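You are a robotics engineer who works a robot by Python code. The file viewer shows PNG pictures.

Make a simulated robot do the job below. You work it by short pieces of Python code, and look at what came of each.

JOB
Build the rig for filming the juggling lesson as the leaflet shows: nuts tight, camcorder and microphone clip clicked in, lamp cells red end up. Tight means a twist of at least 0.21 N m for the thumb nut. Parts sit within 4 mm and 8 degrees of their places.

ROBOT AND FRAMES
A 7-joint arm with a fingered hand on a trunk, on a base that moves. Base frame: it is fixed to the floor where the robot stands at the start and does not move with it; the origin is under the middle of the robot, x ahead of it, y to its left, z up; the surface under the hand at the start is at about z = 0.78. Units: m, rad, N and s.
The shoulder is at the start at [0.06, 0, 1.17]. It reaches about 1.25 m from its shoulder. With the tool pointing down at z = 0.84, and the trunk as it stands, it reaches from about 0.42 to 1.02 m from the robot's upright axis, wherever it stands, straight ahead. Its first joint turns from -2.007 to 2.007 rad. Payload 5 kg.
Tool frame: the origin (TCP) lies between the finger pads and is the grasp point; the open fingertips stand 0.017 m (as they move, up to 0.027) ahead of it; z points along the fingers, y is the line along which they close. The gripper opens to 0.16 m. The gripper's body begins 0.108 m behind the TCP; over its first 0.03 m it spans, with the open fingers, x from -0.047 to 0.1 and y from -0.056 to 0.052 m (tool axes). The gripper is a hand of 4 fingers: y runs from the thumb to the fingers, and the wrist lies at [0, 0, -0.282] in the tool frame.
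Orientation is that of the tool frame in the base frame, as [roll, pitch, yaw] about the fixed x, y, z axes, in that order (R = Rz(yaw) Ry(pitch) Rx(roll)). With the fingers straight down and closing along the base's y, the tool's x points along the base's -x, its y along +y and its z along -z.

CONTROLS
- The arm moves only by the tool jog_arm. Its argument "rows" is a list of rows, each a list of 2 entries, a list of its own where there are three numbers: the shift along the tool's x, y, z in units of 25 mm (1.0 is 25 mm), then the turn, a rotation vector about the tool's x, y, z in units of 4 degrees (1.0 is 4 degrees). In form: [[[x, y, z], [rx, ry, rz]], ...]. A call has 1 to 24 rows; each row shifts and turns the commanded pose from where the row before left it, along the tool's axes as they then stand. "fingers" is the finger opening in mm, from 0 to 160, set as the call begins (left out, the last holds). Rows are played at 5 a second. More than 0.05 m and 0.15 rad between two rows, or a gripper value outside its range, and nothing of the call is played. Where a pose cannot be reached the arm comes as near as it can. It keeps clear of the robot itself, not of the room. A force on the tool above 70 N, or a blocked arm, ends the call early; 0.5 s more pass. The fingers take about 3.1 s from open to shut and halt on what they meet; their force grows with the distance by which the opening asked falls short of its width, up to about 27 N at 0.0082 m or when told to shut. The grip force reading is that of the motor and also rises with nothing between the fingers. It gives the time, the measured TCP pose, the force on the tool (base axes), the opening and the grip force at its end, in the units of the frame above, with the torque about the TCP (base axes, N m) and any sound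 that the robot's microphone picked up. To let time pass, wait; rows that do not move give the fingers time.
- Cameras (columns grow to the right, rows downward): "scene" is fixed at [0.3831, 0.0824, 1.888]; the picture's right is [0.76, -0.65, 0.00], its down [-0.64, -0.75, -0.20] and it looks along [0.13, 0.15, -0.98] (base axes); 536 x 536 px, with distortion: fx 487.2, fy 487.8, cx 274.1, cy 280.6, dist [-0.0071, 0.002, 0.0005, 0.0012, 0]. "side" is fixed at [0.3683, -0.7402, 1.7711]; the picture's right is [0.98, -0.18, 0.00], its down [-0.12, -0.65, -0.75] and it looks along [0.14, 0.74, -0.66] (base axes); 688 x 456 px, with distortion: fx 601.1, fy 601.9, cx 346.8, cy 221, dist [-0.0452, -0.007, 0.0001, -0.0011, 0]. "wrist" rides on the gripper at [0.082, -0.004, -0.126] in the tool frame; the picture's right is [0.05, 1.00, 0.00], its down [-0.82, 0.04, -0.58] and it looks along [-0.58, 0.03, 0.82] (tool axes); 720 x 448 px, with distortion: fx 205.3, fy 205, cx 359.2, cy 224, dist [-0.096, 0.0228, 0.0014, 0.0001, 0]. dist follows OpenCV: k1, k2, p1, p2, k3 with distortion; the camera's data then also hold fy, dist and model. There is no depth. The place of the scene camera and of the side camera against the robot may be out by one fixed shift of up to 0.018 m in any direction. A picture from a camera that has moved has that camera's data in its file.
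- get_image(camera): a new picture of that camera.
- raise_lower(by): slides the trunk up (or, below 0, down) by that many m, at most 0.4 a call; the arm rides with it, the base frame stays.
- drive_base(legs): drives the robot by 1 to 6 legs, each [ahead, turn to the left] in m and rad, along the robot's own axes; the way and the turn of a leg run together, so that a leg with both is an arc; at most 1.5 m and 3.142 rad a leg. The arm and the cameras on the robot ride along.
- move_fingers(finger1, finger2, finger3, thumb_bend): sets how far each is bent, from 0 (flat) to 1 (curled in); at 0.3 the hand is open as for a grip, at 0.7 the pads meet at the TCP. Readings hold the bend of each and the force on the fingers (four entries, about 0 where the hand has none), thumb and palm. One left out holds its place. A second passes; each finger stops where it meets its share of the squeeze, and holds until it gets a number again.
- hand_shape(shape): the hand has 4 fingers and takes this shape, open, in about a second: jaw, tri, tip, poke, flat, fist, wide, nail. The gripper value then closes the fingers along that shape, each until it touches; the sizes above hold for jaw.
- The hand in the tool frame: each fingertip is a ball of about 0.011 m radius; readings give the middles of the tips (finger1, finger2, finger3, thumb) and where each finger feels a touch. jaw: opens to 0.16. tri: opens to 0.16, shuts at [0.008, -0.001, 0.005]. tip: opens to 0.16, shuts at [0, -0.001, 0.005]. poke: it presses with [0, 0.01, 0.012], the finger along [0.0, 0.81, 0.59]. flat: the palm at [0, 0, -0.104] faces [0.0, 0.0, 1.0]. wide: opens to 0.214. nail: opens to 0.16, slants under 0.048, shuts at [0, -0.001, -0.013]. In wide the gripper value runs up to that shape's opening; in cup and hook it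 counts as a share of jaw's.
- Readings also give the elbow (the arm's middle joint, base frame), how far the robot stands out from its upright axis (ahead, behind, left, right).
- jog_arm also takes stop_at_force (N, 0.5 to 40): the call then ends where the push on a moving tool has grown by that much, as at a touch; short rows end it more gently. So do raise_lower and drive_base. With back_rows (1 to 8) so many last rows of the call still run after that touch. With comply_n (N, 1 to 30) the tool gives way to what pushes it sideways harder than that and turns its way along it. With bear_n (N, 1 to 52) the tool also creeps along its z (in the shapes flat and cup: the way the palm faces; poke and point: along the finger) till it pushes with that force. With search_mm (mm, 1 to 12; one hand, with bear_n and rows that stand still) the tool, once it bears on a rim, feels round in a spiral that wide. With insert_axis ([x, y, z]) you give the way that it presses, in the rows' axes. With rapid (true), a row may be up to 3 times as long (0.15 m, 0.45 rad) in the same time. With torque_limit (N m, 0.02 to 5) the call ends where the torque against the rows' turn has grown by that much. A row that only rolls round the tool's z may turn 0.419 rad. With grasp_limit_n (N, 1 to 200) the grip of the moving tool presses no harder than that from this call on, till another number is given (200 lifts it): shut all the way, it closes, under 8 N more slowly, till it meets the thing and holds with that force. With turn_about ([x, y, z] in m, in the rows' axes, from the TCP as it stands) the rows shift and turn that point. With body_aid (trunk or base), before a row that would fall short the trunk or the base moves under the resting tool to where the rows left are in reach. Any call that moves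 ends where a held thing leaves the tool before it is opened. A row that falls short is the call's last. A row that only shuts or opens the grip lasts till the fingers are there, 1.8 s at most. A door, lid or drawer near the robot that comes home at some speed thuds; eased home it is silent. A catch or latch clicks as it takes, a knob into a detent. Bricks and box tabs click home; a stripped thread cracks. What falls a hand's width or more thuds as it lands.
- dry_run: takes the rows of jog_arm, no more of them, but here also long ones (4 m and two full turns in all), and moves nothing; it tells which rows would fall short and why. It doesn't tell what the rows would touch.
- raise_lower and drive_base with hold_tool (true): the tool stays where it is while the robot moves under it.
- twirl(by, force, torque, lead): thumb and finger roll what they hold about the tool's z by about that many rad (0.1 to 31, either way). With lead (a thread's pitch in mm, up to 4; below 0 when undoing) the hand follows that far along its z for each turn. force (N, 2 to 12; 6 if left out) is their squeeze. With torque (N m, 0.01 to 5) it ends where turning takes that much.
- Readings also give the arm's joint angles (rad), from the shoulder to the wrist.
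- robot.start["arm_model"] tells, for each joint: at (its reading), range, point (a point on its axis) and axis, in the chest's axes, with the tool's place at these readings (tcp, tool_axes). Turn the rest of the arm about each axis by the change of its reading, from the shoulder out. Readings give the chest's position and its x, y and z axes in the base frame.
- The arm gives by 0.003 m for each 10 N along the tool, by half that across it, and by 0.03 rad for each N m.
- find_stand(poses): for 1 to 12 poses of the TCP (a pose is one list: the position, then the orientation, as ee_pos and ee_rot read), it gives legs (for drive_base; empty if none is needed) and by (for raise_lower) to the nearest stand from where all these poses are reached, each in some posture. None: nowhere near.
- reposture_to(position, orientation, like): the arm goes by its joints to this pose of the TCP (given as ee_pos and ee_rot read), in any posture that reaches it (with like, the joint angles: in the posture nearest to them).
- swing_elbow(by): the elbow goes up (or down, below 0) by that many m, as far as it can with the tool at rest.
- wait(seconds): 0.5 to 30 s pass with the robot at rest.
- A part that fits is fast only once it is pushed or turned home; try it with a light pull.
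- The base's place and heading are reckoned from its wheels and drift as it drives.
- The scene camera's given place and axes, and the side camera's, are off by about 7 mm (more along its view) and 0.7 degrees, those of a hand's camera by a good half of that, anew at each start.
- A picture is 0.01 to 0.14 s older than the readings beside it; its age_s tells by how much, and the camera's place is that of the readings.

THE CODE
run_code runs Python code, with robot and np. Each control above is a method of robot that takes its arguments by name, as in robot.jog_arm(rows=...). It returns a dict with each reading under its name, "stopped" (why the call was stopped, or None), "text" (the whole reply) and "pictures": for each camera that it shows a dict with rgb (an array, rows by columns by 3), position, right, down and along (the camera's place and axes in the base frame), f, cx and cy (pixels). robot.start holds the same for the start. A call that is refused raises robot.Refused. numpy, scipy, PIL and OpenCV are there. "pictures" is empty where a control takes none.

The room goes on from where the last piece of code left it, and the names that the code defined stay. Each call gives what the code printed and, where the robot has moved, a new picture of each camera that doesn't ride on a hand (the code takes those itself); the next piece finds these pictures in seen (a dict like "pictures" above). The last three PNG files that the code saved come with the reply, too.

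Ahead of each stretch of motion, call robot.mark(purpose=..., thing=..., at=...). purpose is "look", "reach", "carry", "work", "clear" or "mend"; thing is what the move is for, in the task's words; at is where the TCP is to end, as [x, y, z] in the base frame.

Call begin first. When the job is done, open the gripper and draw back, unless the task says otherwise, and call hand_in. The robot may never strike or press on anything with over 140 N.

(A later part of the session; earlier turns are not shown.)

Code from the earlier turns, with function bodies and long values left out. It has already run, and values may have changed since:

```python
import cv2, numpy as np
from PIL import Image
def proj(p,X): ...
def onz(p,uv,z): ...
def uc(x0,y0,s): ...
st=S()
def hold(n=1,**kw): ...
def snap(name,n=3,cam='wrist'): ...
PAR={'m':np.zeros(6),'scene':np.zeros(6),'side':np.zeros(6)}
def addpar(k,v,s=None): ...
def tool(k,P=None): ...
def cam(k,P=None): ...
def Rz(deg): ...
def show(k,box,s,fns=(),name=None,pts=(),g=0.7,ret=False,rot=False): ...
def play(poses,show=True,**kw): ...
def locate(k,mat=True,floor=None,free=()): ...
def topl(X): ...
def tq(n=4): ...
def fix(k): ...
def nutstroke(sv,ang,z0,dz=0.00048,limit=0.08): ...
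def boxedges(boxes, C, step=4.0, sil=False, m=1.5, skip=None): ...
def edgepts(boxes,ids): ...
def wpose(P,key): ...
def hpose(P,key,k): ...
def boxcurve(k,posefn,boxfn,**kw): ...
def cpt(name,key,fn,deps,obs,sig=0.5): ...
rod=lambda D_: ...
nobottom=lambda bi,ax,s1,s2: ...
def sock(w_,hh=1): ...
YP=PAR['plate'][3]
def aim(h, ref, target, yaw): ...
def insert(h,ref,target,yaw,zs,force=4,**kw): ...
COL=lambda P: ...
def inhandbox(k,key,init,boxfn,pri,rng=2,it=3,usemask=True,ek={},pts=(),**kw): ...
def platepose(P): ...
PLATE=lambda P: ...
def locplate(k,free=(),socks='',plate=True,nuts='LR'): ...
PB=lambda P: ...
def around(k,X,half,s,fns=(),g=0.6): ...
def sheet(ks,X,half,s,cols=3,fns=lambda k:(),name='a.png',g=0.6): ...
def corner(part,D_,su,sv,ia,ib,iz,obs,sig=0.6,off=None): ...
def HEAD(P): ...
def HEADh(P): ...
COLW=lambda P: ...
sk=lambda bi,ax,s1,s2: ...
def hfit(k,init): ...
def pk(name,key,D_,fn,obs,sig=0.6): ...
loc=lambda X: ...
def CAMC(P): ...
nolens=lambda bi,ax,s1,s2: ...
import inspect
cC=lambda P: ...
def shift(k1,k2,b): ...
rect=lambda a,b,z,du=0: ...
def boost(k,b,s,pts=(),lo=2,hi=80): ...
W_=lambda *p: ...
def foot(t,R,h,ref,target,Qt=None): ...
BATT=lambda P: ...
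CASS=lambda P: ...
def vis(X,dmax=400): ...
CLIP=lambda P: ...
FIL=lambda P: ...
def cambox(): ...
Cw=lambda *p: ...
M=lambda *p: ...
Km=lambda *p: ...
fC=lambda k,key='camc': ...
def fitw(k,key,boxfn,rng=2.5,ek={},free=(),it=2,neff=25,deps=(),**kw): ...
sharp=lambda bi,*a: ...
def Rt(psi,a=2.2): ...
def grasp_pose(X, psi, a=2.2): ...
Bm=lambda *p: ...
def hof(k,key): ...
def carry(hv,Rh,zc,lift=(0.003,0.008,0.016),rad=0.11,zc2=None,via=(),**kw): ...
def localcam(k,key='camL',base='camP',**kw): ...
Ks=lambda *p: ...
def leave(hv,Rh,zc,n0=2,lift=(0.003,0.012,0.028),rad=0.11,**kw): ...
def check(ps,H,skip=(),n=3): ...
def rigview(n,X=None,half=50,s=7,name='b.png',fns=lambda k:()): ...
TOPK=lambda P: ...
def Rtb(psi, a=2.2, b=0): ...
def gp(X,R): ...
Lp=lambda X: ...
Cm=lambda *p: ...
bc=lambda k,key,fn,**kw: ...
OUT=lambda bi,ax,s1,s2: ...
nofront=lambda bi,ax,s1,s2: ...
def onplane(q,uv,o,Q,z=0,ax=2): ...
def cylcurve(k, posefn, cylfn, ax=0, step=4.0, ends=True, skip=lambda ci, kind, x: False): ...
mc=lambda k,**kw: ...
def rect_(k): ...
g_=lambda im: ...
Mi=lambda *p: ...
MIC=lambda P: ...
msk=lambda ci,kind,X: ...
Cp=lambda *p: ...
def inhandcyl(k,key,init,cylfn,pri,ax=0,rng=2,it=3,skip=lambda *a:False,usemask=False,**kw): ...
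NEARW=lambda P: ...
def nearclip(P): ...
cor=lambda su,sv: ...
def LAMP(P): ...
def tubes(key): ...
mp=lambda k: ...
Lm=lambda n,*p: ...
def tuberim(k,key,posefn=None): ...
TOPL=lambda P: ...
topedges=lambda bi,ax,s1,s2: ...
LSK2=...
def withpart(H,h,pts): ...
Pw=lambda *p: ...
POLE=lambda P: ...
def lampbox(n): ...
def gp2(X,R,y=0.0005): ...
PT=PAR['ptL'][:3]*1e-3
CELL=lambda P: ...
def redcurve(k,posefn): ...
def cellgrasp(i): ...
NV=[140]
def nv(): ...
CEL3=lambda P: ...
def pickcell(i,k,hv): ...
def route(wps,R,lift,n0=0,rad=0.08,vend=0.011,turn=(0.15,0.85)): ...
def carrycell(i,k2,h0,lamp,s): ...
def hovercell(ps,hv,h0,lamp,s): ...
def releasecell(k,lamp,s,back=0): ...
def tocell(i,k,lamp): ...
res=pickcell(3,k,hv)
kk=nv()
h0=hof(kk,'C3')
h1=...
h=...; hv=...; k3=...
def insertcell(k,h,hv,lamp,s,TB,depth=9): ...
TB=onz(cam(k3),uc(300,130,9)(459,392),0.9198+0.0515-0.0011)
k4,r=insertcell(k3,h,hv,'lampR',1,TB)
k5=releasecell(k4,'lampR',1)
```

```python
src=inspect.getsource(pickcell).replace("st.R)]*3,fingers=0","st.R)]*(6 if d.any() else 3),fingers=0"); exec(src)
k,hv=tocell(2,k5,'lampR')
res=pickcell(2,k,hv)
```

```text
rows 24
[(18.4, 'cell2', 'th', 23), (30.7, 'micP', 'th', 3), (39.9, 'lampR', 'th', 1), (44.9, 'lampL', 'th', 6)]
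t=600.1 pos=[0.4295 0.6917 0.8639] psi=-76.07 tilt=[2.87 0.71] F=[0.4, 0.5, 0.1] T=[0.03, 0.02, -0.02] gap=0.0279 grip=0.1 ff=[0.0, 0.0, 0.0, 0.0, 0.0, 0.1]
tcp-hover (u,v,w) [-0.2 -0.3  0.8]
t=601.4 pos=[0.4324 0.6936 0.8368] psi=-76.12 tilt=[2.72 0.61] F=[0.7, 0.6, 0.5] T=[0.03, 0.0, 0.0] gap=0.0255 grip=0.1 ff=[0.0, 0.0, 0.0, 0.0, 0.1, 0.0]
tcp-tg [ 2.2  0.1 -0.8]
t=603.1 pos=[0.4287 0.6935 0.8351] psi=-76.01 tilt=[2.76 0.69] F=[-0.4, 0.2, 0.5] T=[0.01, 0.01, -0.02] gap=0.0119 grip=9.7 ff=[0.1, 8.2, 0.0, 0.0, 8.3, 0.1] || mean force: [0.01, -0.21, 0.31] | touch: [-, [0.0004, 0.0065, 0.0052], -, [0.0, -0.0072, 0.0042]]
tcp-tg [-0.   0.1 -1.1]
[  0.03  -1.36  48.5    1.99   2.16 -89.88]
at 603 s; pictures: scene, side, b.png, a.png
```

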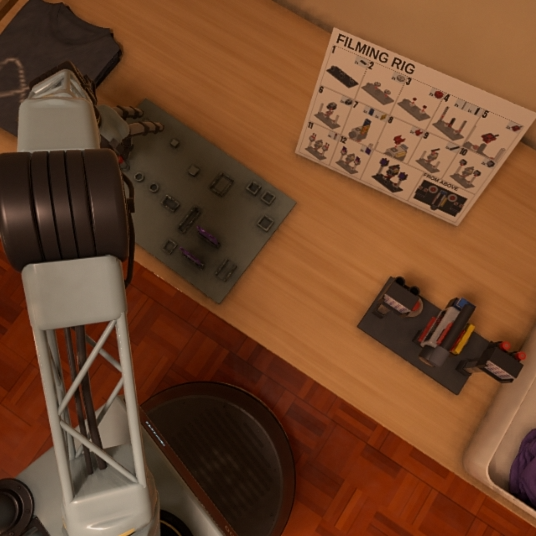

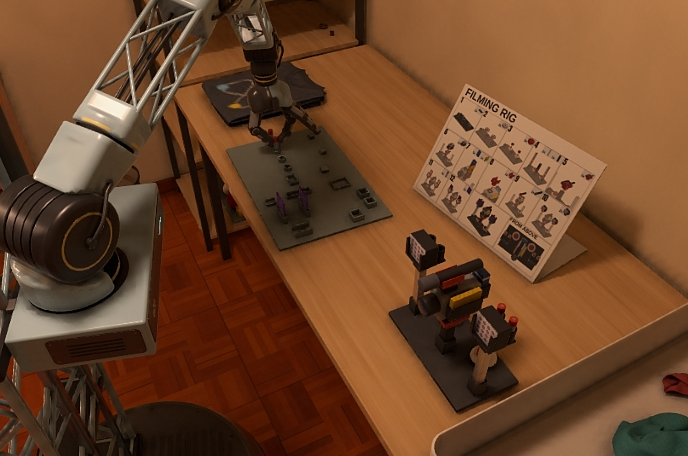

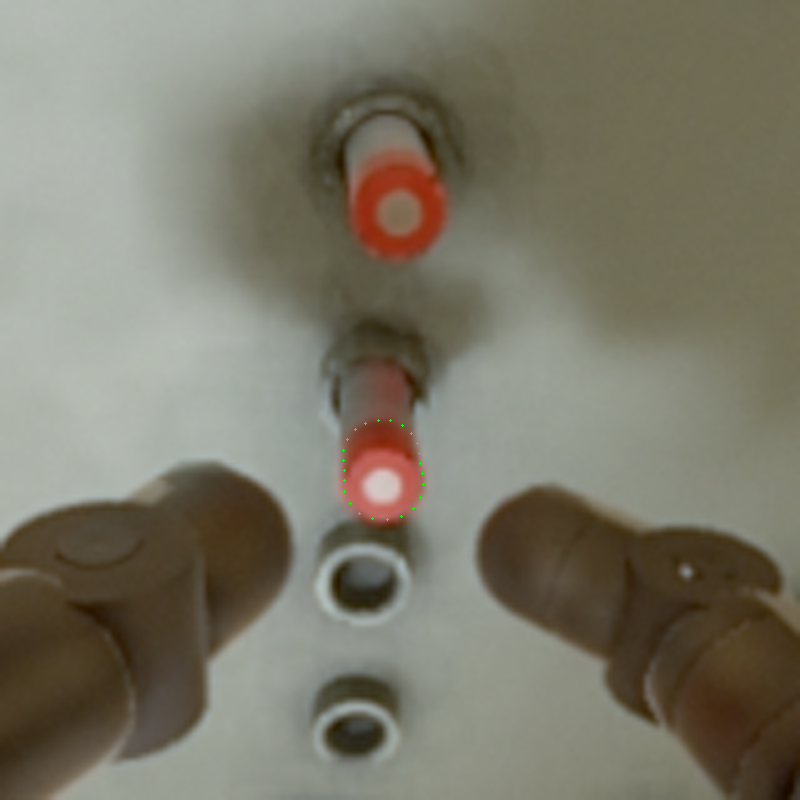

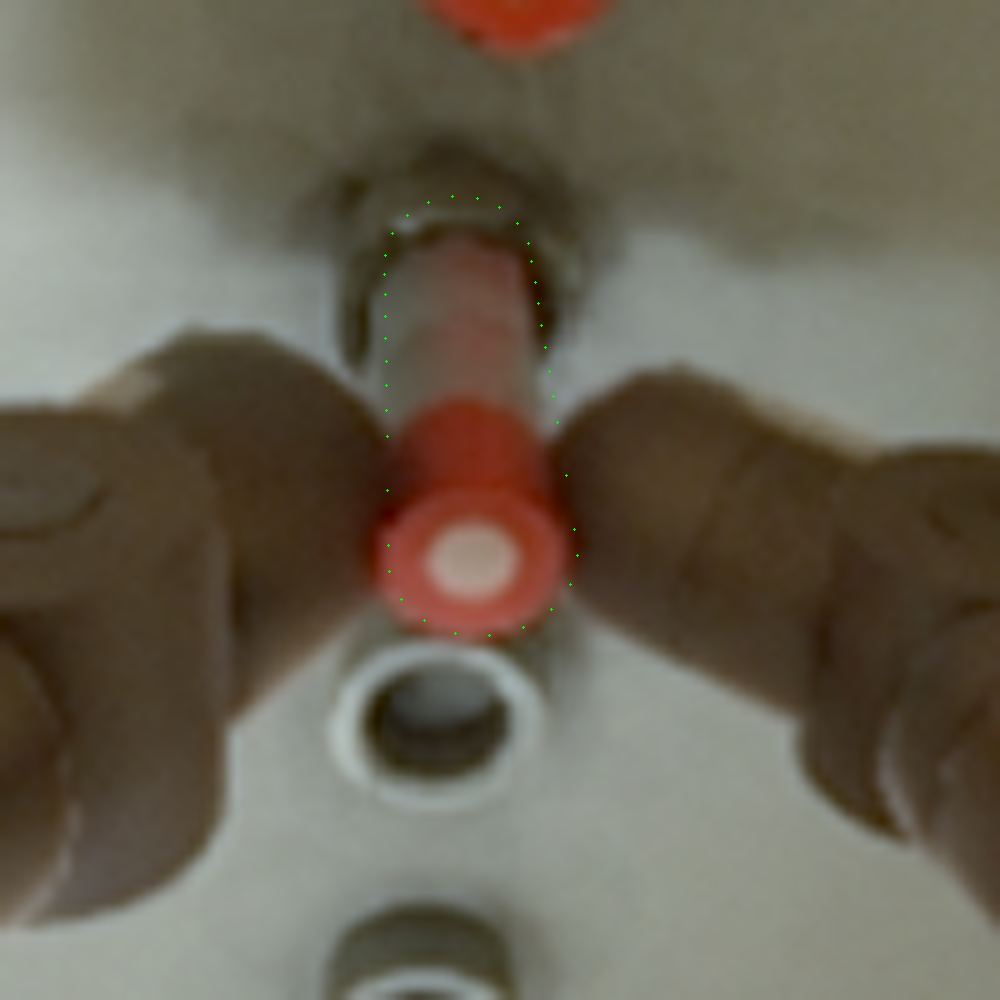

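```python
k2,h0=res
ps,hv=carrycell(2,k2,h0,'lampL',-1)
if len(ps)<=24: k3,h=hovercell(ps,hv,h0,'lampL',-1)
```

```text
rows 22
[(9.8, 'table', 'part', 1), (14.5, 'lampL', 'part', 21), (30.0, 'cell1', 'part', 3), (65.2, 'ch3', 'part', 4), (82.9, 'ch4', 'part', 5)]
t=608.0 pos=[0.6923 0.0426 1.0446] psi=-75.03 tilt=[2.48 0.6 ] F=[-0.6, 0.0, -0.2] T=[-0.03, 0.03, -0.01] gap=0.0114 grip=10.1 ff=[0.0, 8.1, 0.1, 0.0, 7.9, 0.1] || touch: [-, [0.0001, 0.0077, 0.0049], -, [0.0004, -0.0072, 0.0042]]
hw156 [ -0.47  -2.16  48.48   3.17   1.59 -89.88] [0.16 0.1  0.2  0.27 0.27 0.1 ] n 29 med 0.71
lampL [661.5   51.47 919.32  14.11   1.38  -1.44] [0.32 0.36 0.29 0.29 0.33 0.31] n 61 med 1.62
[-11.7833 108.5245 129.2451]
ref-target (u,v,w) mm [ 3.5 -0.1 23.9] tilt [0.2 1.1] yaw 14.8 tcp-cmd [ 2.5  0.1 -1.2]
at 608 s; pictures: scene, side, a.png
```

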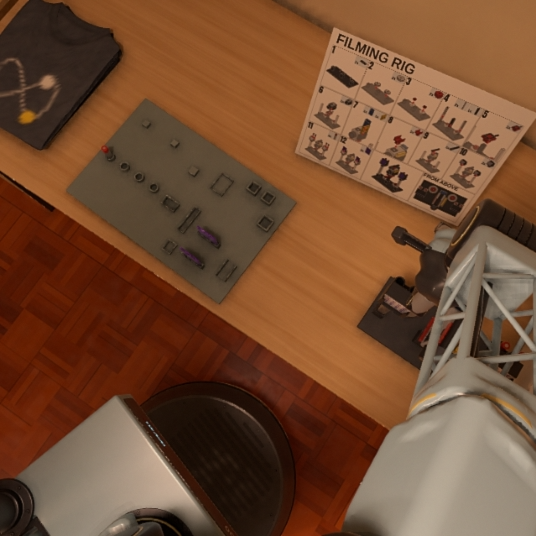

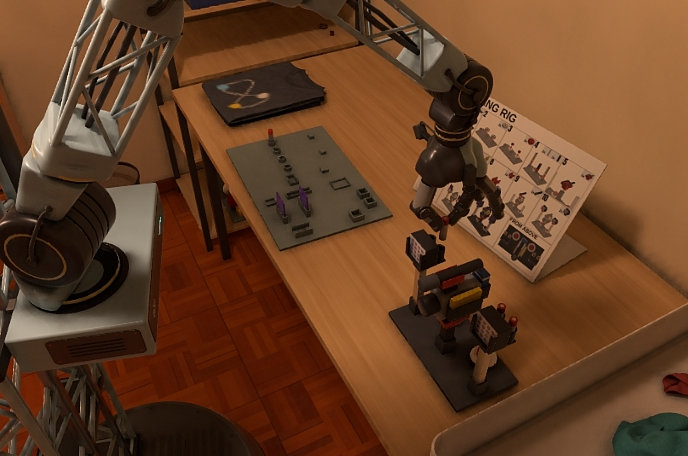

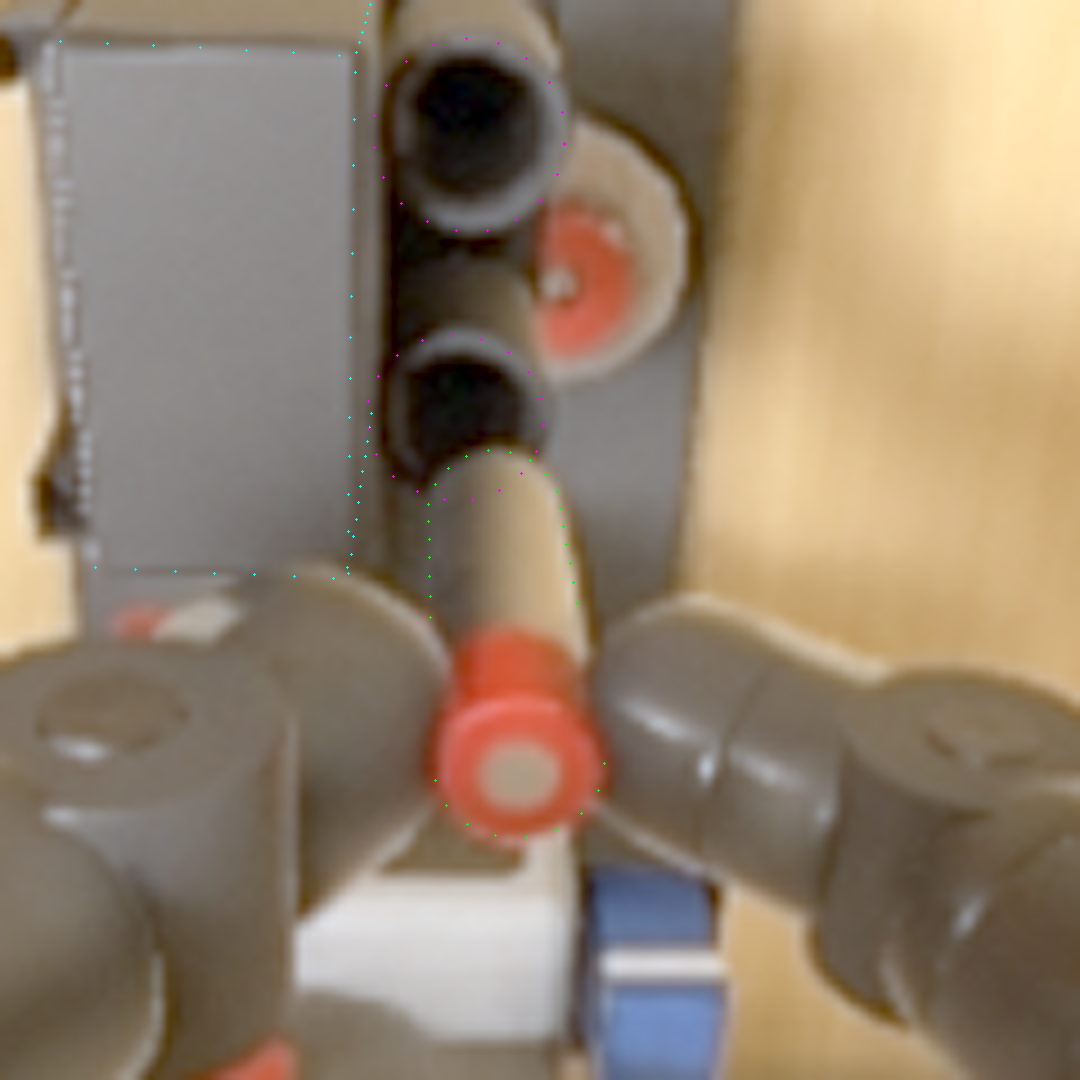

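```python
u_=uc(300,130,9); zt_=0.9195+0.0515
TB=onz(cam(k3),u_(467,411),zt_); TBo=onz(cam(k3),u_(478,134),zt_); print(topl(TB),topl(TBo),topl(Lm('lampL',25.5,-16,51.5)))
h=h.copy(); h[1]+=0.3
addpar('lampL',[*(PT*1e3+Rz(YP)@[1.0,0,-21.8]),YP,0,0.5],[1,1,0.3,1.5,1.5,1.5])
k4,r=insertcell(k3,h,hv,'lampL',-1,TB,depth=7.5)
```

```text
[ 13.2743  92.3136 180.9291] [ 13.3309 123.4826 180.9291] [ 11.9191  91.3093 181.2098]
t=610.2 pos=[0.6902 0.0427 1.0185] psi=-74.67 tilt=[2.65 1.5 ] F=[0.8, -0.1, -0.1] T=[0.01, 0.02, 0.0] gap=0.0114 grip=9.8 ff=[0.0, 8.2, 0.0, 0.1, 8.3, 0.0] || touch: [-, [0.0, 0.0072, 0.0058], -, [0.0002, -0.0078, 0.0036]] | stopped in row 8: the force on the tool changed by as much as was asked; the commanded pose now lies on the row's line, as far along as the tool got
depth mm 1.1
hw157 [ -0.02  -2.18  48.47   2.6    1.92 -89.88] [0.78 0.25 0.2  0.7  0.89 0.1 ] n 15 med 0.77
ref-target (u,v,w) mm [ 1.4  1.  -1.1] tilt [0.1 0.2] yaw 15.2 tcp-cmd [ 0.5  1.5 -0. ]
at 610 s; pictures: scene, side, a.png
```

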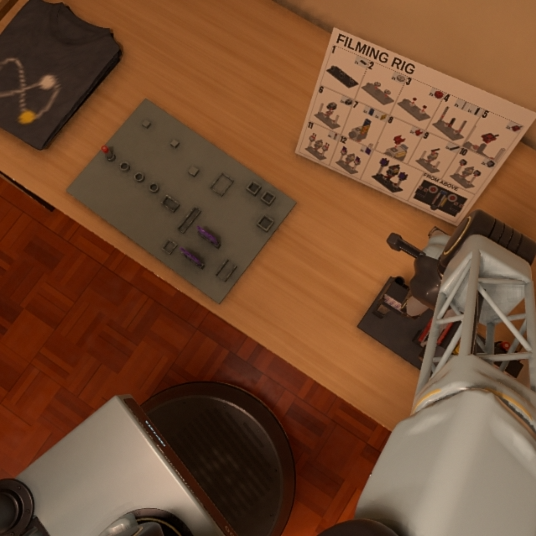

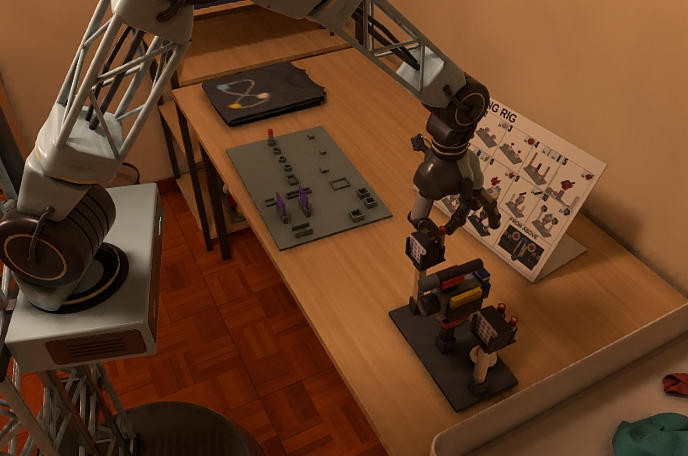

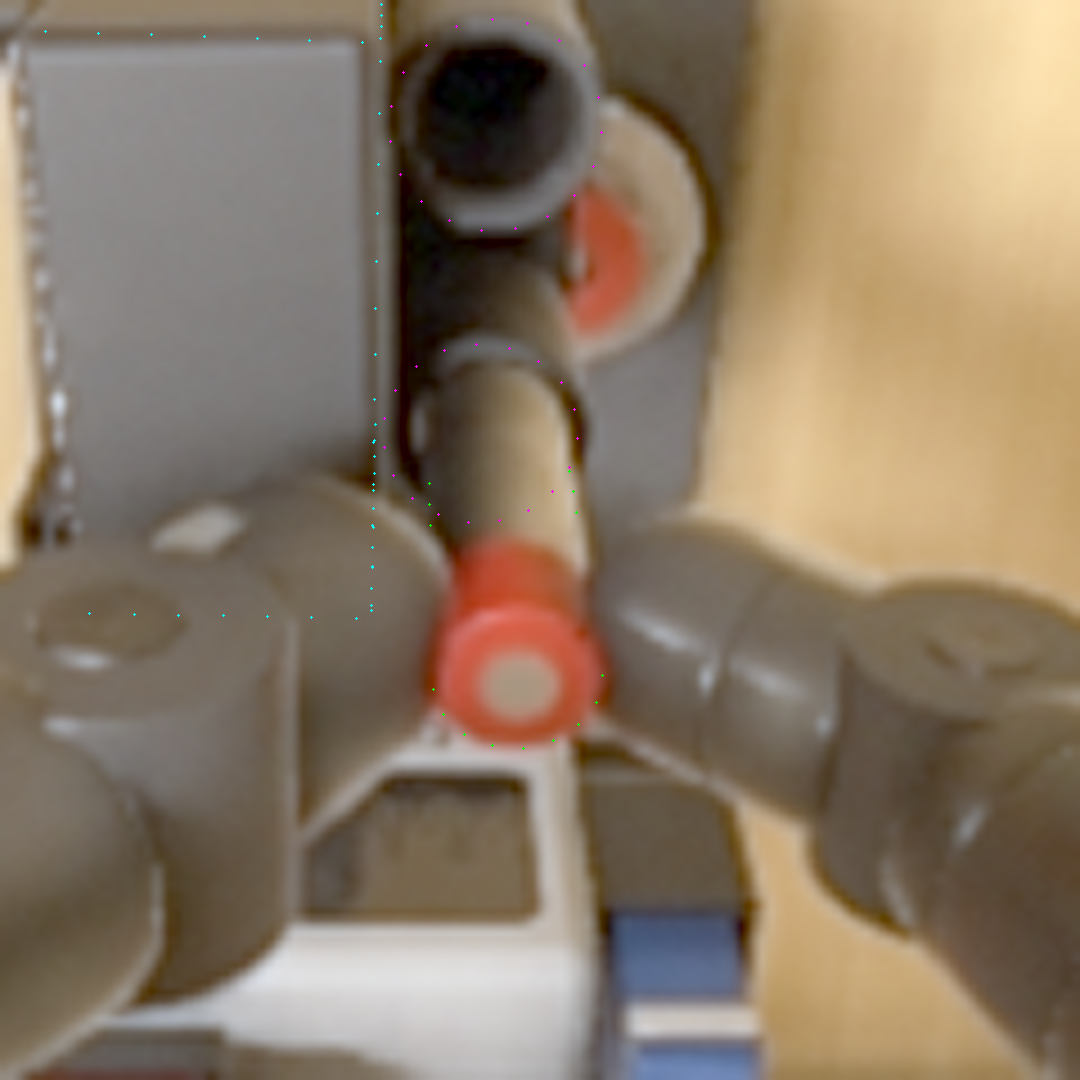

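```python
fix(k4); p0=st.p.copy(); d=Rz(YP)@np.array([-0.8,-0.5,0])*1e-3
robot.mark(purpose='carry',thing='lamp cell',at=list(p0+d-[0,0,0.0064]))
r=play([(p0+d*f-[0,0,z*1e-3],st.R) for f,z in((0.7,0),(1,1.5),(1,3),(1,4.7),(1,6.4))],stop_at_force=2.5)
k4=nv(); snap(k4); locplate(k4); t,R=tool(k4); foot(t,R,h,[0,0,0],TB)
show(k4,(300,140,420,260),9,fns=[bc(k4,'lampL',LAMP,**LSK2),tubes('lampL')],name='a.png',g=0.55);
```

```text
t=611.5 pos=[0.6893 0.0433 1.011 ] psi=-74.67 tilt=[2.65 1.5 ] F=[0.7, 0.3, 0.1] T=[0.03, 0.0, 0.01] gap=0.0114 grip=10.3 ff=[0.0, 8.3, 0.0, 0.0, 8.3, 0.1] || touch: [-, [0.0001, 0.0073, 0.0053], -, [-0.0002, -0.0073, 0.0037]]
ref-target (u,v,w) mm [ 0.4  0.7 -7.7] tilt [0.1 0.3] yaw 15.2 tcp-cmd [-0.3  0.2 -0.2]
at 612 s; pictures: scene, side, a.png
```

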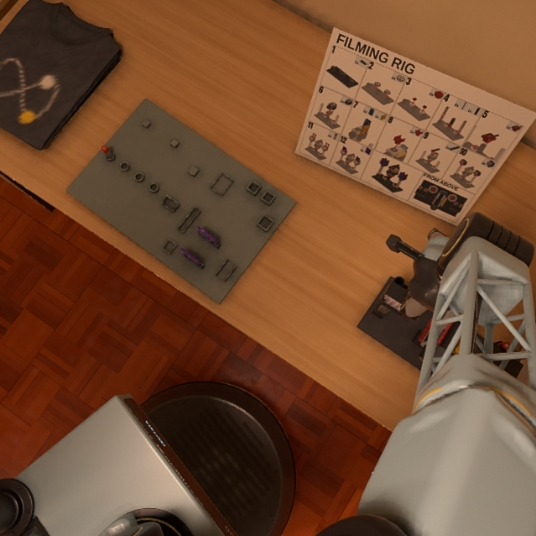

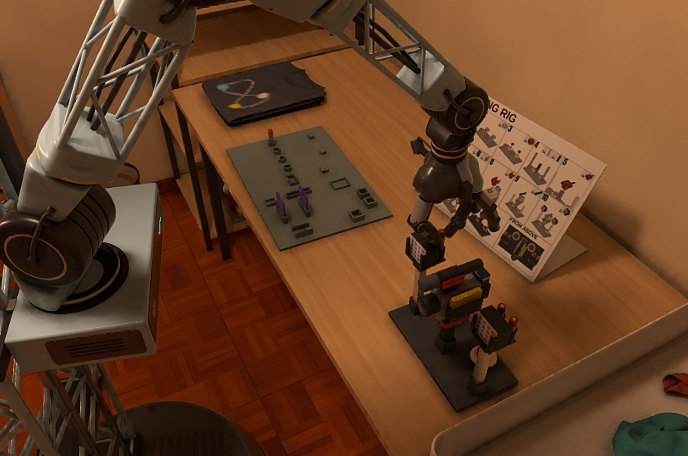

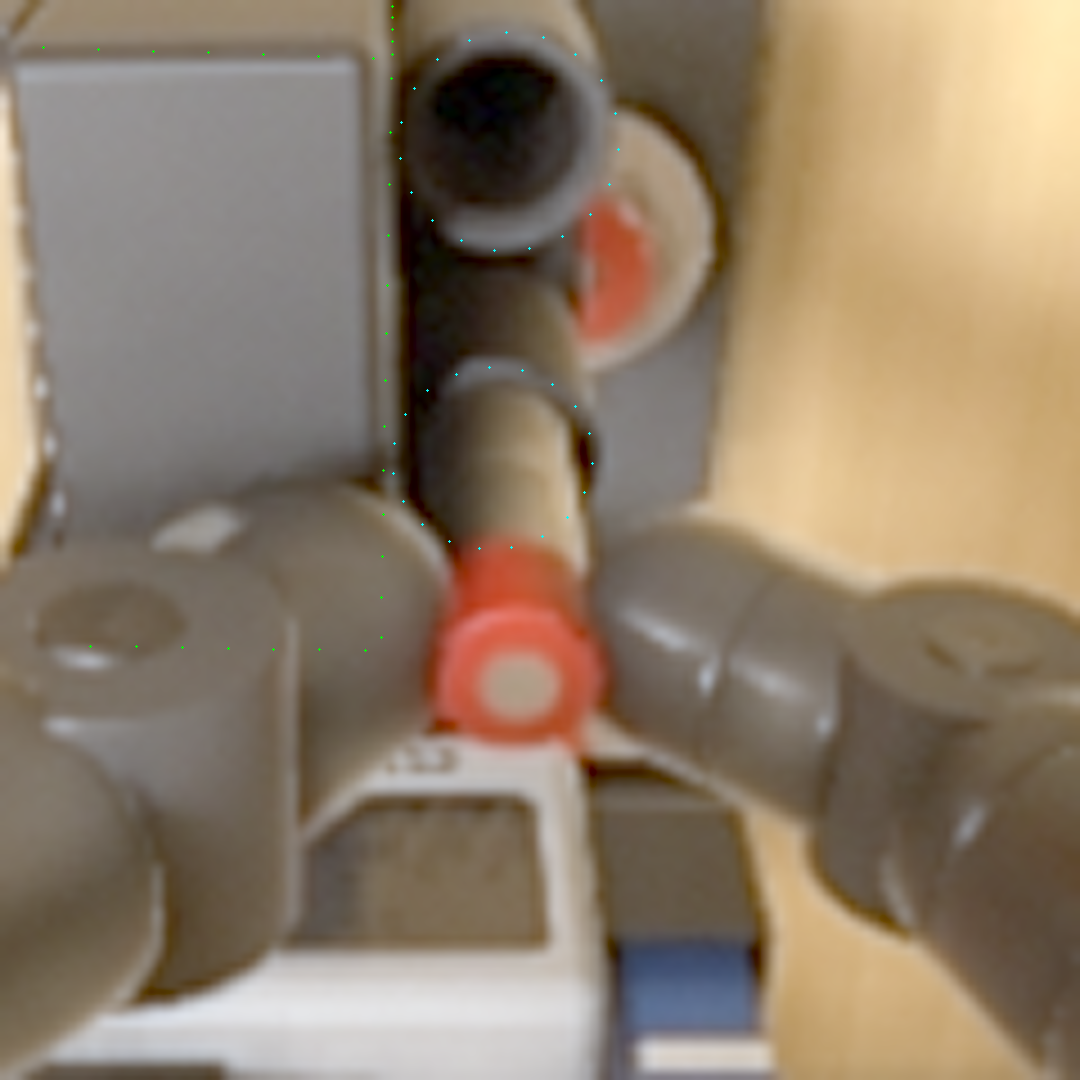

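```python
import inspect
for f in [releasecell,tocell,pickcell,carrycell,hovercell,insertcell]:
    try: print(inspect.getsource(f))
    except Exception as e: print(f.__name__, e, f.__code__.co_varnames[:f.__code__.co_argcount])
print(k4, NV)
k5=releasecell(k4,'lampL',-1)
print(k5)
```

```text
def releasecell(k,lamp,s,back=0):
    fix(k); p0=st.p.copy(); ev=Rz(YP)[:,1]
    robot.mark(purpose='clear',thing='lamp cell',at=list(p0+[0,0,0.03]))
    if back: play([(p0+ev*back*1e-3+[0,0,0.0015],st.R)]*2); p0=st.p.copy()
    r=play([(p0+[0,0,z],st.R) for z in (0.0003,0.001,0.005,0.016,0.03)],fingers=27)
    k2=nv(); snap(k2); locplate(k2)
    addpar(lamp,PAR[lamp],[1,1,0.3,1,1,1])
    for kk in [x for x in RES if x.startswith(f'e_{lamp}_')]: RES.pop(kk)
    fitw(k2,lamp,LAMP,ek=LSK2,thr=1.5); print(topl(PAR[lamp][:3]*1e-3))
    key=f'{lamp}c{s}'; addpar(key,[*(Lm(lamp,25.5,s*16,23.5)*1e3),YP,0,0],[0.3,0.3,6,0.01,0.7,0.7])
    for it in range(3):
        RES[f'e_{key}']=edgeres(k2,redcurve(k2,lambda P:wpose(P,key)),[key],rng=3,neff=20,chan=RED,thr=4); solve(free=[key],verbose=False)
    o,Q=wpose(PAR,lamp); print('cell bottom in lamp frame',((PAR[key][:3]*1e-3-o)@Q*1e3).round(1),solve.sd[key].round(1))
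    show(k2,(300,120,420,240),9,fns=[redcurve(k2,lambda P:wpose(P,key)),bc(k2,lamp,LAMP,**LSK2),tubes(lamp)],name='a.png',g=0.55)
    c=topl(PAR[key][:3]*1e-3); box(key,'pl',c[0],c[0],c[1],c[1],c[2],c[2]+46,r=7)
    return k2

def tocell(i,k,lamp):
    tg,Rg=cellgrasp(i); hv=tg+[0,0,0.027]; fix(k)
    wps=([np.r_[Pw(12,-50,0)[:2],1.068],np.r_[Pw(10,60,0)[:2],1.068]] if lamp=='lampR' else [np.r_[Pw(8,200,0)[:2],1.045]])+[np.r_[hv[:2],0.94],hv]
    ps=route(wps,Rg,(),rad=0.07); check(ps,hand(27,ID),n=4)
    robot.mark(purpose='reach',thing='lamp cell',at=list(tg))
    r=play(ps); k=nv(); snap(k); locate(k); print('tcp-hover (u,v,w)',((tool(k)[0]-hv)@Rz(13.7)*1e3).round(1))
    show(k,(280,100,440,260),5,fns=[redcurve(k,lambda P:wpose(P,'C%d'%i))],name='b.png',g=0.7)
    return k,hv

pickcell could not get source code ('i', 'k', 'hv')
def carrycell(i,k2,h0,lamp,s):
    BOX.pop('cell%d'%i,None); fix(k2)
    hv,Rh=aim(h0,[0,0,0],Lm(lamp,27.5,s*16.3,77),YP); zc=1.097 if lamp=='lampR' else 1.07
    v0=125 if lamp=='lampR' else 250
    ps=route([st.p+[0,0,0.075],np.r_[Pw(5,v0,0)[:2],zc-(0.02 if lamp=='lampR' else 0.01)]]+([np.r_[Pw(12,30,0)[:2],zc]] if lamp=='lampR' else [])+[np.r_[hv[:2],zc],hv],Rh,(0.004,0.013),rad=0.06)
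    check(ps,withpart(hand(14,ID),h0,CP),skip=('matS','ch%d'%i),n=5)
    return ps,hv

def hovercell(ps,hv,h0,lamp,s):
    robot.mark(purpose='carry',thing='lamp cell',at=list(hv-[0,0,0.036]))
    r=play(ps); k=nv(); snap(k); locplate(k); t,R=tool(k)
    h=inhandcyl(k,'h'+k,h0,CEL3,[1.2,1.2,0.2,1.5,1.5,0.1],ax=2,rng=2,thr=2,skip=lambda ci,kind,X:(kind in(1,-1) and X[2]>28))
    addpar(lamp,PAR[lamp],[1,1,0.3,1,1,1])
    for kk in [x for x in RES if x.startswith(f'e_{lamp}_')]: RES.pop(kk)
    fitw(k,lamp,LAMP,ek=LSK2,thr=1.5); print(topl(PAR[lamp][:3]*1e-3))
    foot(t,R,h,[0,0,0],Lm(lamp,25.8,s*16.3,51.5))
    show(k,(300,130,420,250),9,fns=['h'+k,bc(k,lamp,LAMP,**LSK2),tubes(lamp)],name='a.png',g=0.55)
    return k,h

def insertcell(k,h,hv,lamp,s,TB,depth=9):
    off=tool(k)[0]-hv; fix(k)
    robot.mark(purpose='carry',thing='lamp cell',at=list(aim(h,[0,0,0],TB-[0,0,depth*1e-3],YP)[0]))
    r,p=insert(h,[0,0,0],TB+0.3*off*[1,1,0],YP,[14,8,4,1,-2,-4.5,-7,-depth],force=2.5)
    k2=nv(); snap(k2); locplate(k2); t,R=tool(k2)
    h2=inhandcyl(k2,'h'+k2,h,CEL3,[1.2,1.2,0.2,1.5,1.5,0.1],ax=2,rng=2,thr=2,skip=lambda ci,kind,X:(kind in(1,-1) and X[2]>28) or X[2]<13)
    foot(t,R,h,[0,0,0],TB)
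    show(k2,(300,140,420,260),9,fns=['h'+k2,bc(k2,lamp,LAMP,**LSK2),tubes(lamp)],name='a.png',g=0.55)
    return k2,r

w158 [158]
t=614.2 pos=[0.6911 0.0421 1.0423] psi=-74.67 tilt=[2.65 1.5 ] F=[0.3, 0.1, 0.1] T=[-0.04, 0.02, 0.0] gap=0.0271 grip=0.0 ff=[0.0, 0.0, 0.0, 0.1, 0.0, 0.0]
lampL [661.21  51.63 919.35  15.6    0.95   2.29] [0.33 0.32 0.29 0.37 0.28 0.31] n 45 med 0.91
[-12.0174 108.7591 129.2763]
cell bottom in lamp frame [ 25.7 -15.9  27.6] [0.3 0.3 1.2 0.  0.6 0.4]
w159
at 614 s; pictures: scene, side, a.png
```

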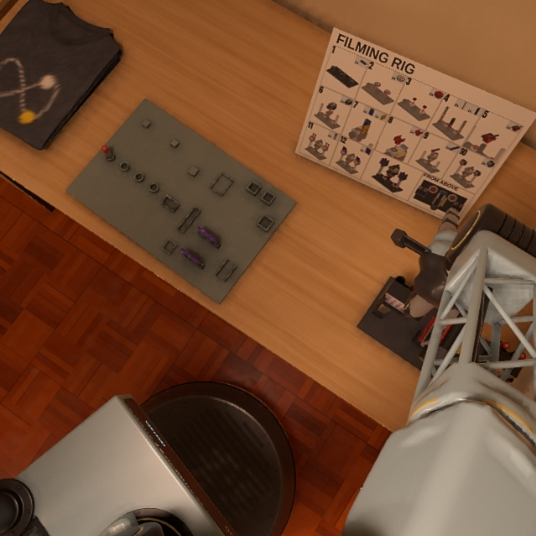

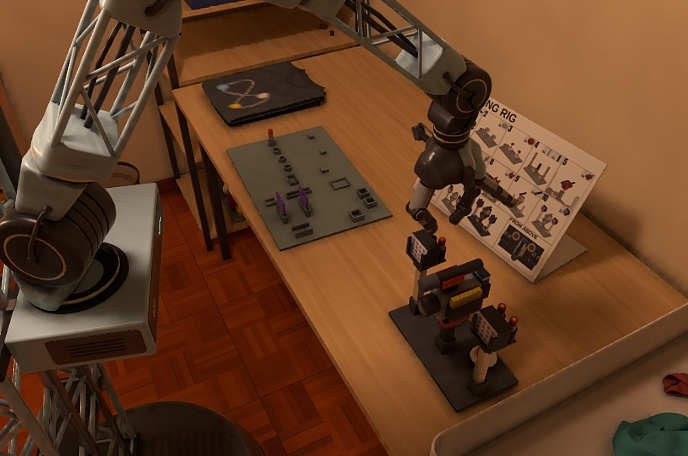

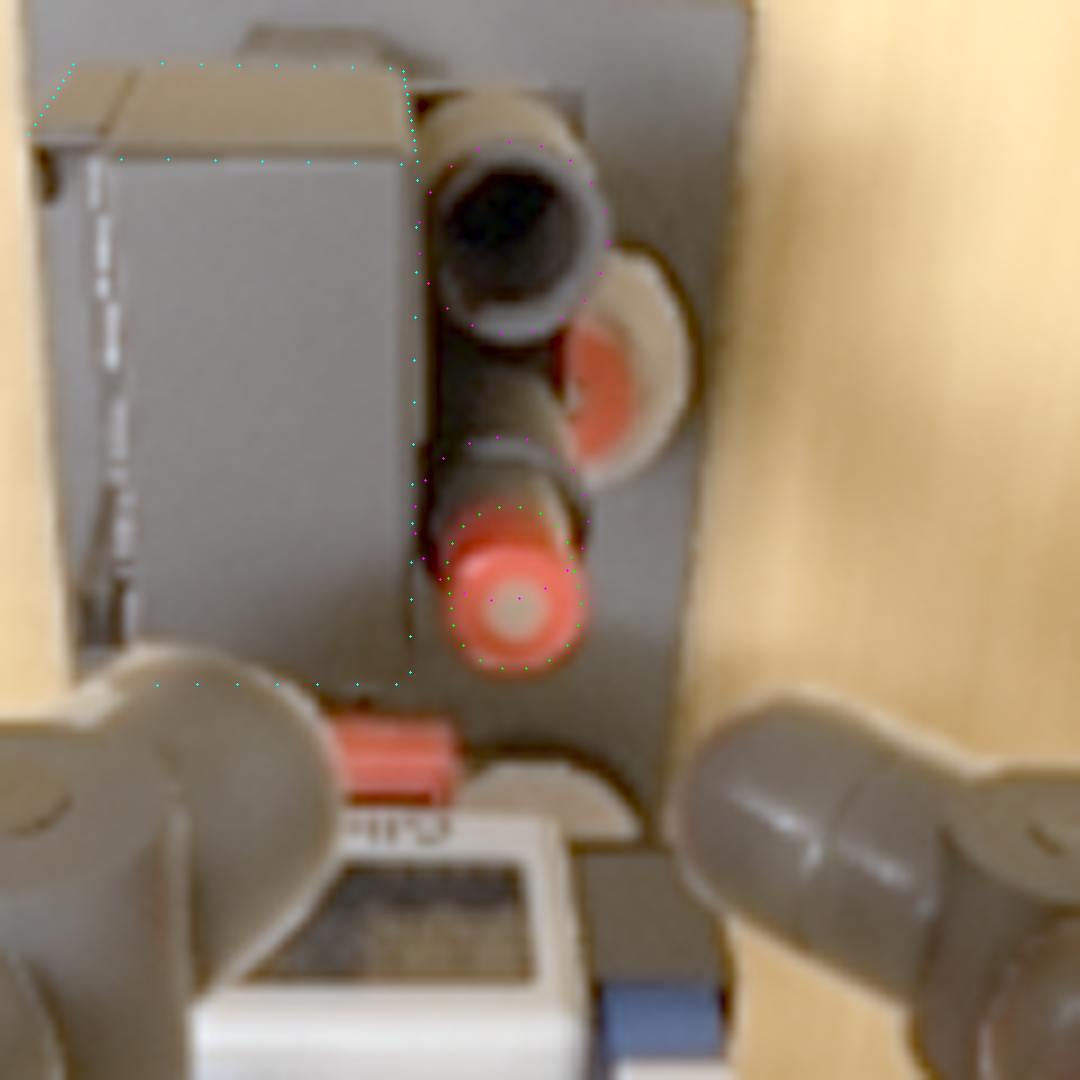

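```python
for kk in ['lampRc1','lampRc-1','lampLc-1']:
    if kk in PAR: print(kk, topl(PAR[kk][:3]*1e-3))
print(PAR['lampR'],topl(PAR['lampR'][:3]*1e-3))
```

```text
lampRc1 [ 15.3349 -91.4776 154.1157]
lampRc-1 [  14.7299 -124.0309  152.8182]
lampLc-1 [ 14.7899  92.5093 155.5511]
[ 717.0084 -157.1733  920.0241   14.643    -0.5404    2.8795] [ -11.7239 -107.3729  129.9532]
at 614 s; pictures: none, as the robot has not moved
```

```python
snap('sd70',5,'side')
def cellpts(lamp,s,z0=24.3):
    return [Lm(lamp,25.5,s*16,z0+z) for z in (37,50)]
outs=[]
for lamp in ('lampL','lampR'):
    q=cam('sd70'); c=proj(q,Lm(lamp,10,0,55)[None])[0]
    outs.append(show('sd70',(c[0]-30,c[1]-35,c[0]+30,c[1]+35),12,fns=[bc('sd70',lamp,LAMP)],pts=cellpts(lamp,1)+cellpts(lamp,-1),g=0.6))
Image.fromarray(np.hstack(outs)).save('b.png')
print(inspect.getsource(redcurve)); print(CEL3)
```

```text
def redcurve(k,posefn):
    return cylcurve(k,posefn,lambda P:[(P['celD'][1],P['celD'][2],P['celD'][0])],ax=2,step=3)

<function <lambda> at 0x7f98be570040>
at 614 s; pictures: b.png
```

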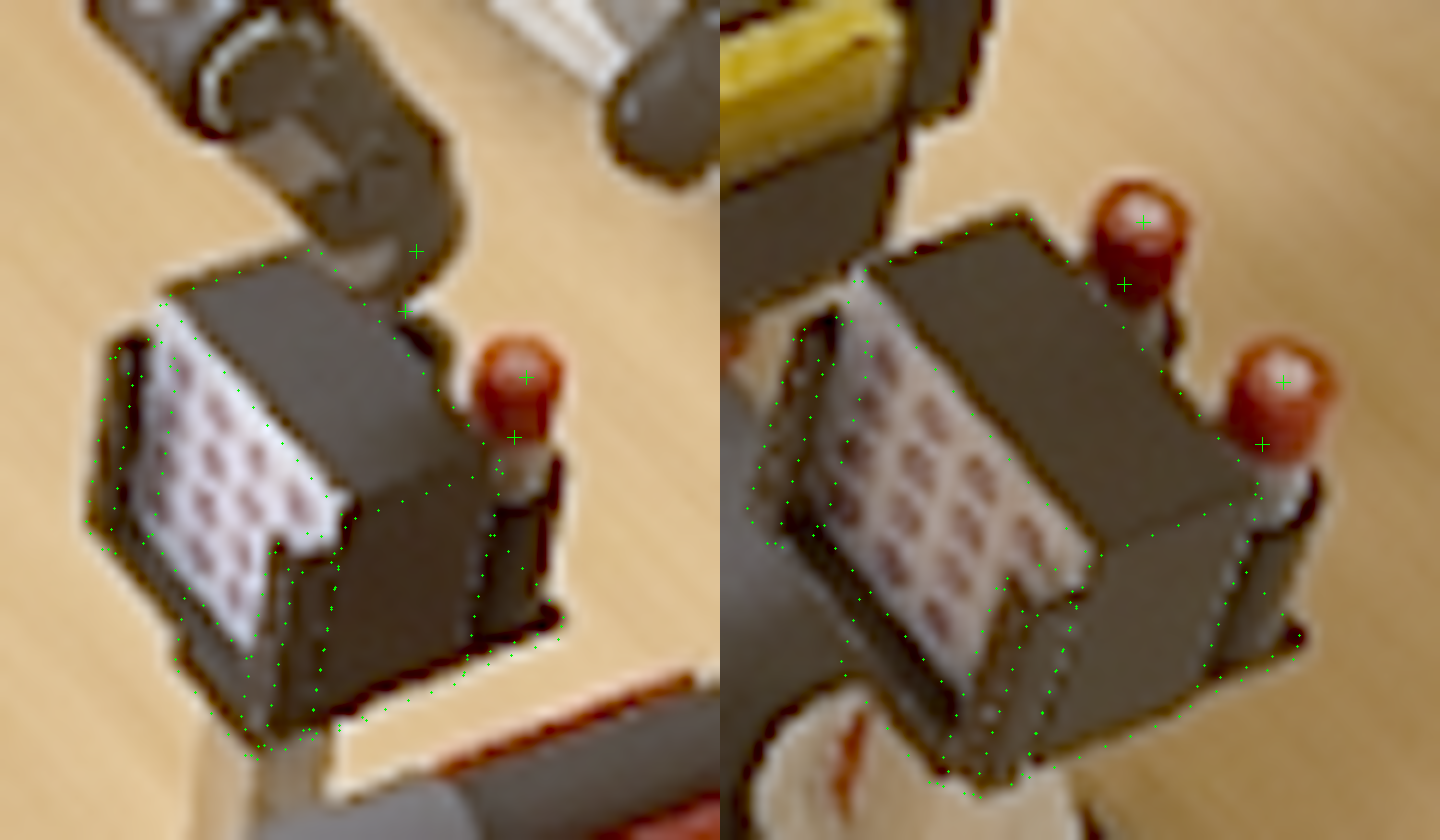

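```python
k,hv=tocell(1,k5,'lampL')
```

```text
rows 21
[(18.3, 'cell1', 'th', 20), (33.3, 'lampL', 'th', 1), (122.6, 'filtA', 'th', 11), (138.6, 'ch3', 'th', 15)]
t=618.7 pos=[0.4186 0.7372 0.8657] psi=-75.90 tilt=[2.71 0.86] F=[-0.6, 0.5, -1.3] T=[-0.02, 0.06, 0.01] gap=0.0271 grip=0.1 ff=[0.1, 0.0, 0.0, 0.1, 0.0, 0.0]
tcp-hover (u,v,w) [-0.  -0.1  1.9]
at 619 s; pictures: scene, side, b.png
```

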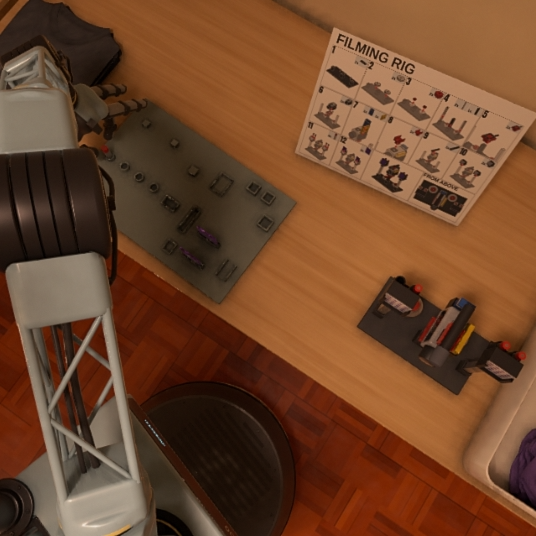

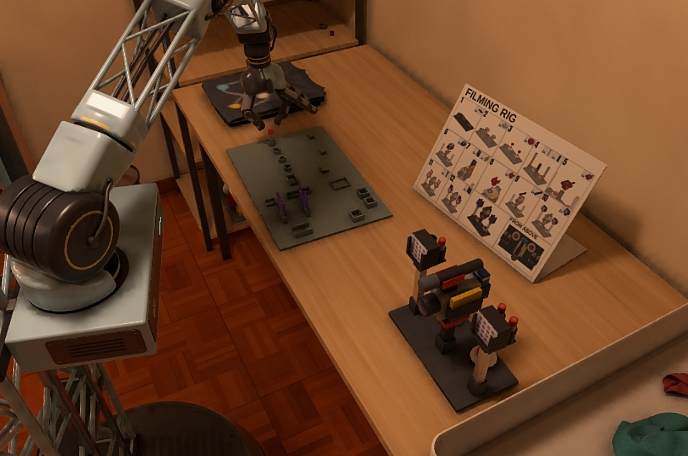

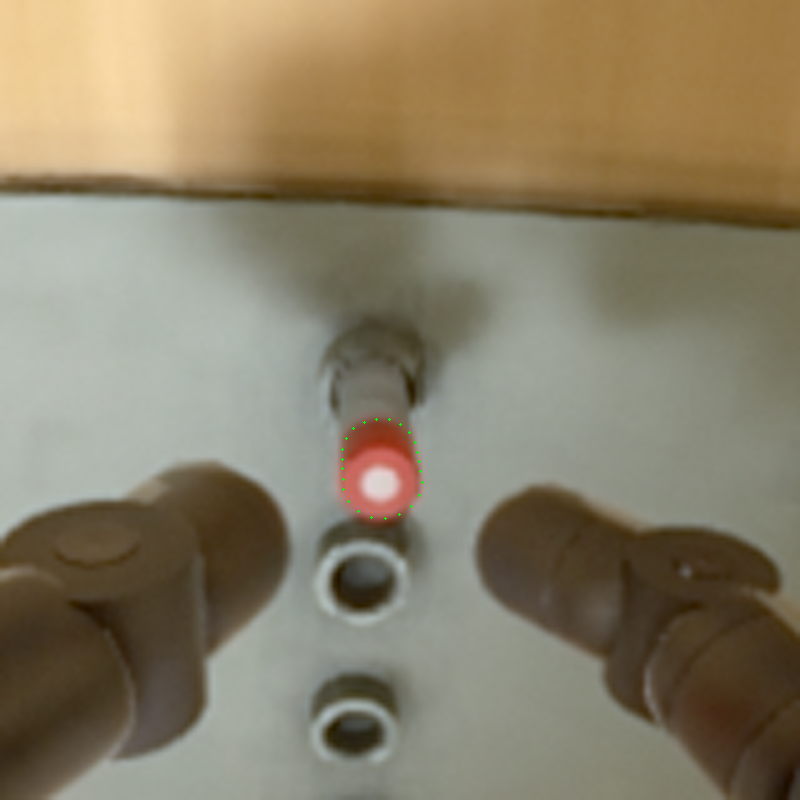

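```python
res=pickcell(1,k,hv); print(res)
k2,h0=res
ps,hv=carrycell(1,k2,h0,'lampL',1)
```

```text
t=620.2 pos=[0.4167 0.7378 0.8368] psi=-76.31 tilt=[2.71 0.9 ] F=[-0.4, -0.9, -0.3] T=[-0.01, -0.01, 0.02] gap=0.0252 grip=0.2 ff=[0.0, 0.0, 0.0, 0.0, 0.1, 0.0]
tcp-tg [-0.3  1.6  0.3]
t=621.8 pos=[0.4186 0.7374 0.8361] psi=-76.31 tilt=[2.71 0.9 ] F=[0.4, -0.2, 0.6] T=[0.0, -0.01, -0.01] gap=0.0105 grip=9.8 ff=[0.1, 8.9, 0.0, 0.0, 8.7, 0.1] || mean force: [0.17, 0.02, 0.16] | touch: [-, [0.0, 0.0056, 0.0061], -, [-0.0001, -0.0076, 0.0044]]
tcp-tg [-0.   0.5 -0.2]
[ -0.5   -1.43  49.32   2.13   2.07 -90.05]
('w162', array([ -0.5024,  -1.4262,  49.3214,   2.1329,   2.0682, -90.046 ]))
rows 23
[(9.8, 'table', 'part', 1), (16.4, 'lampL', 'part', 22), (45.5, 'ch2', 'part', 3), (82.1, 'ch3', 'part', 6), (93.9, 'ch4', 'part', 7)]
at 622 s; pictures: scene, side, a.png
```

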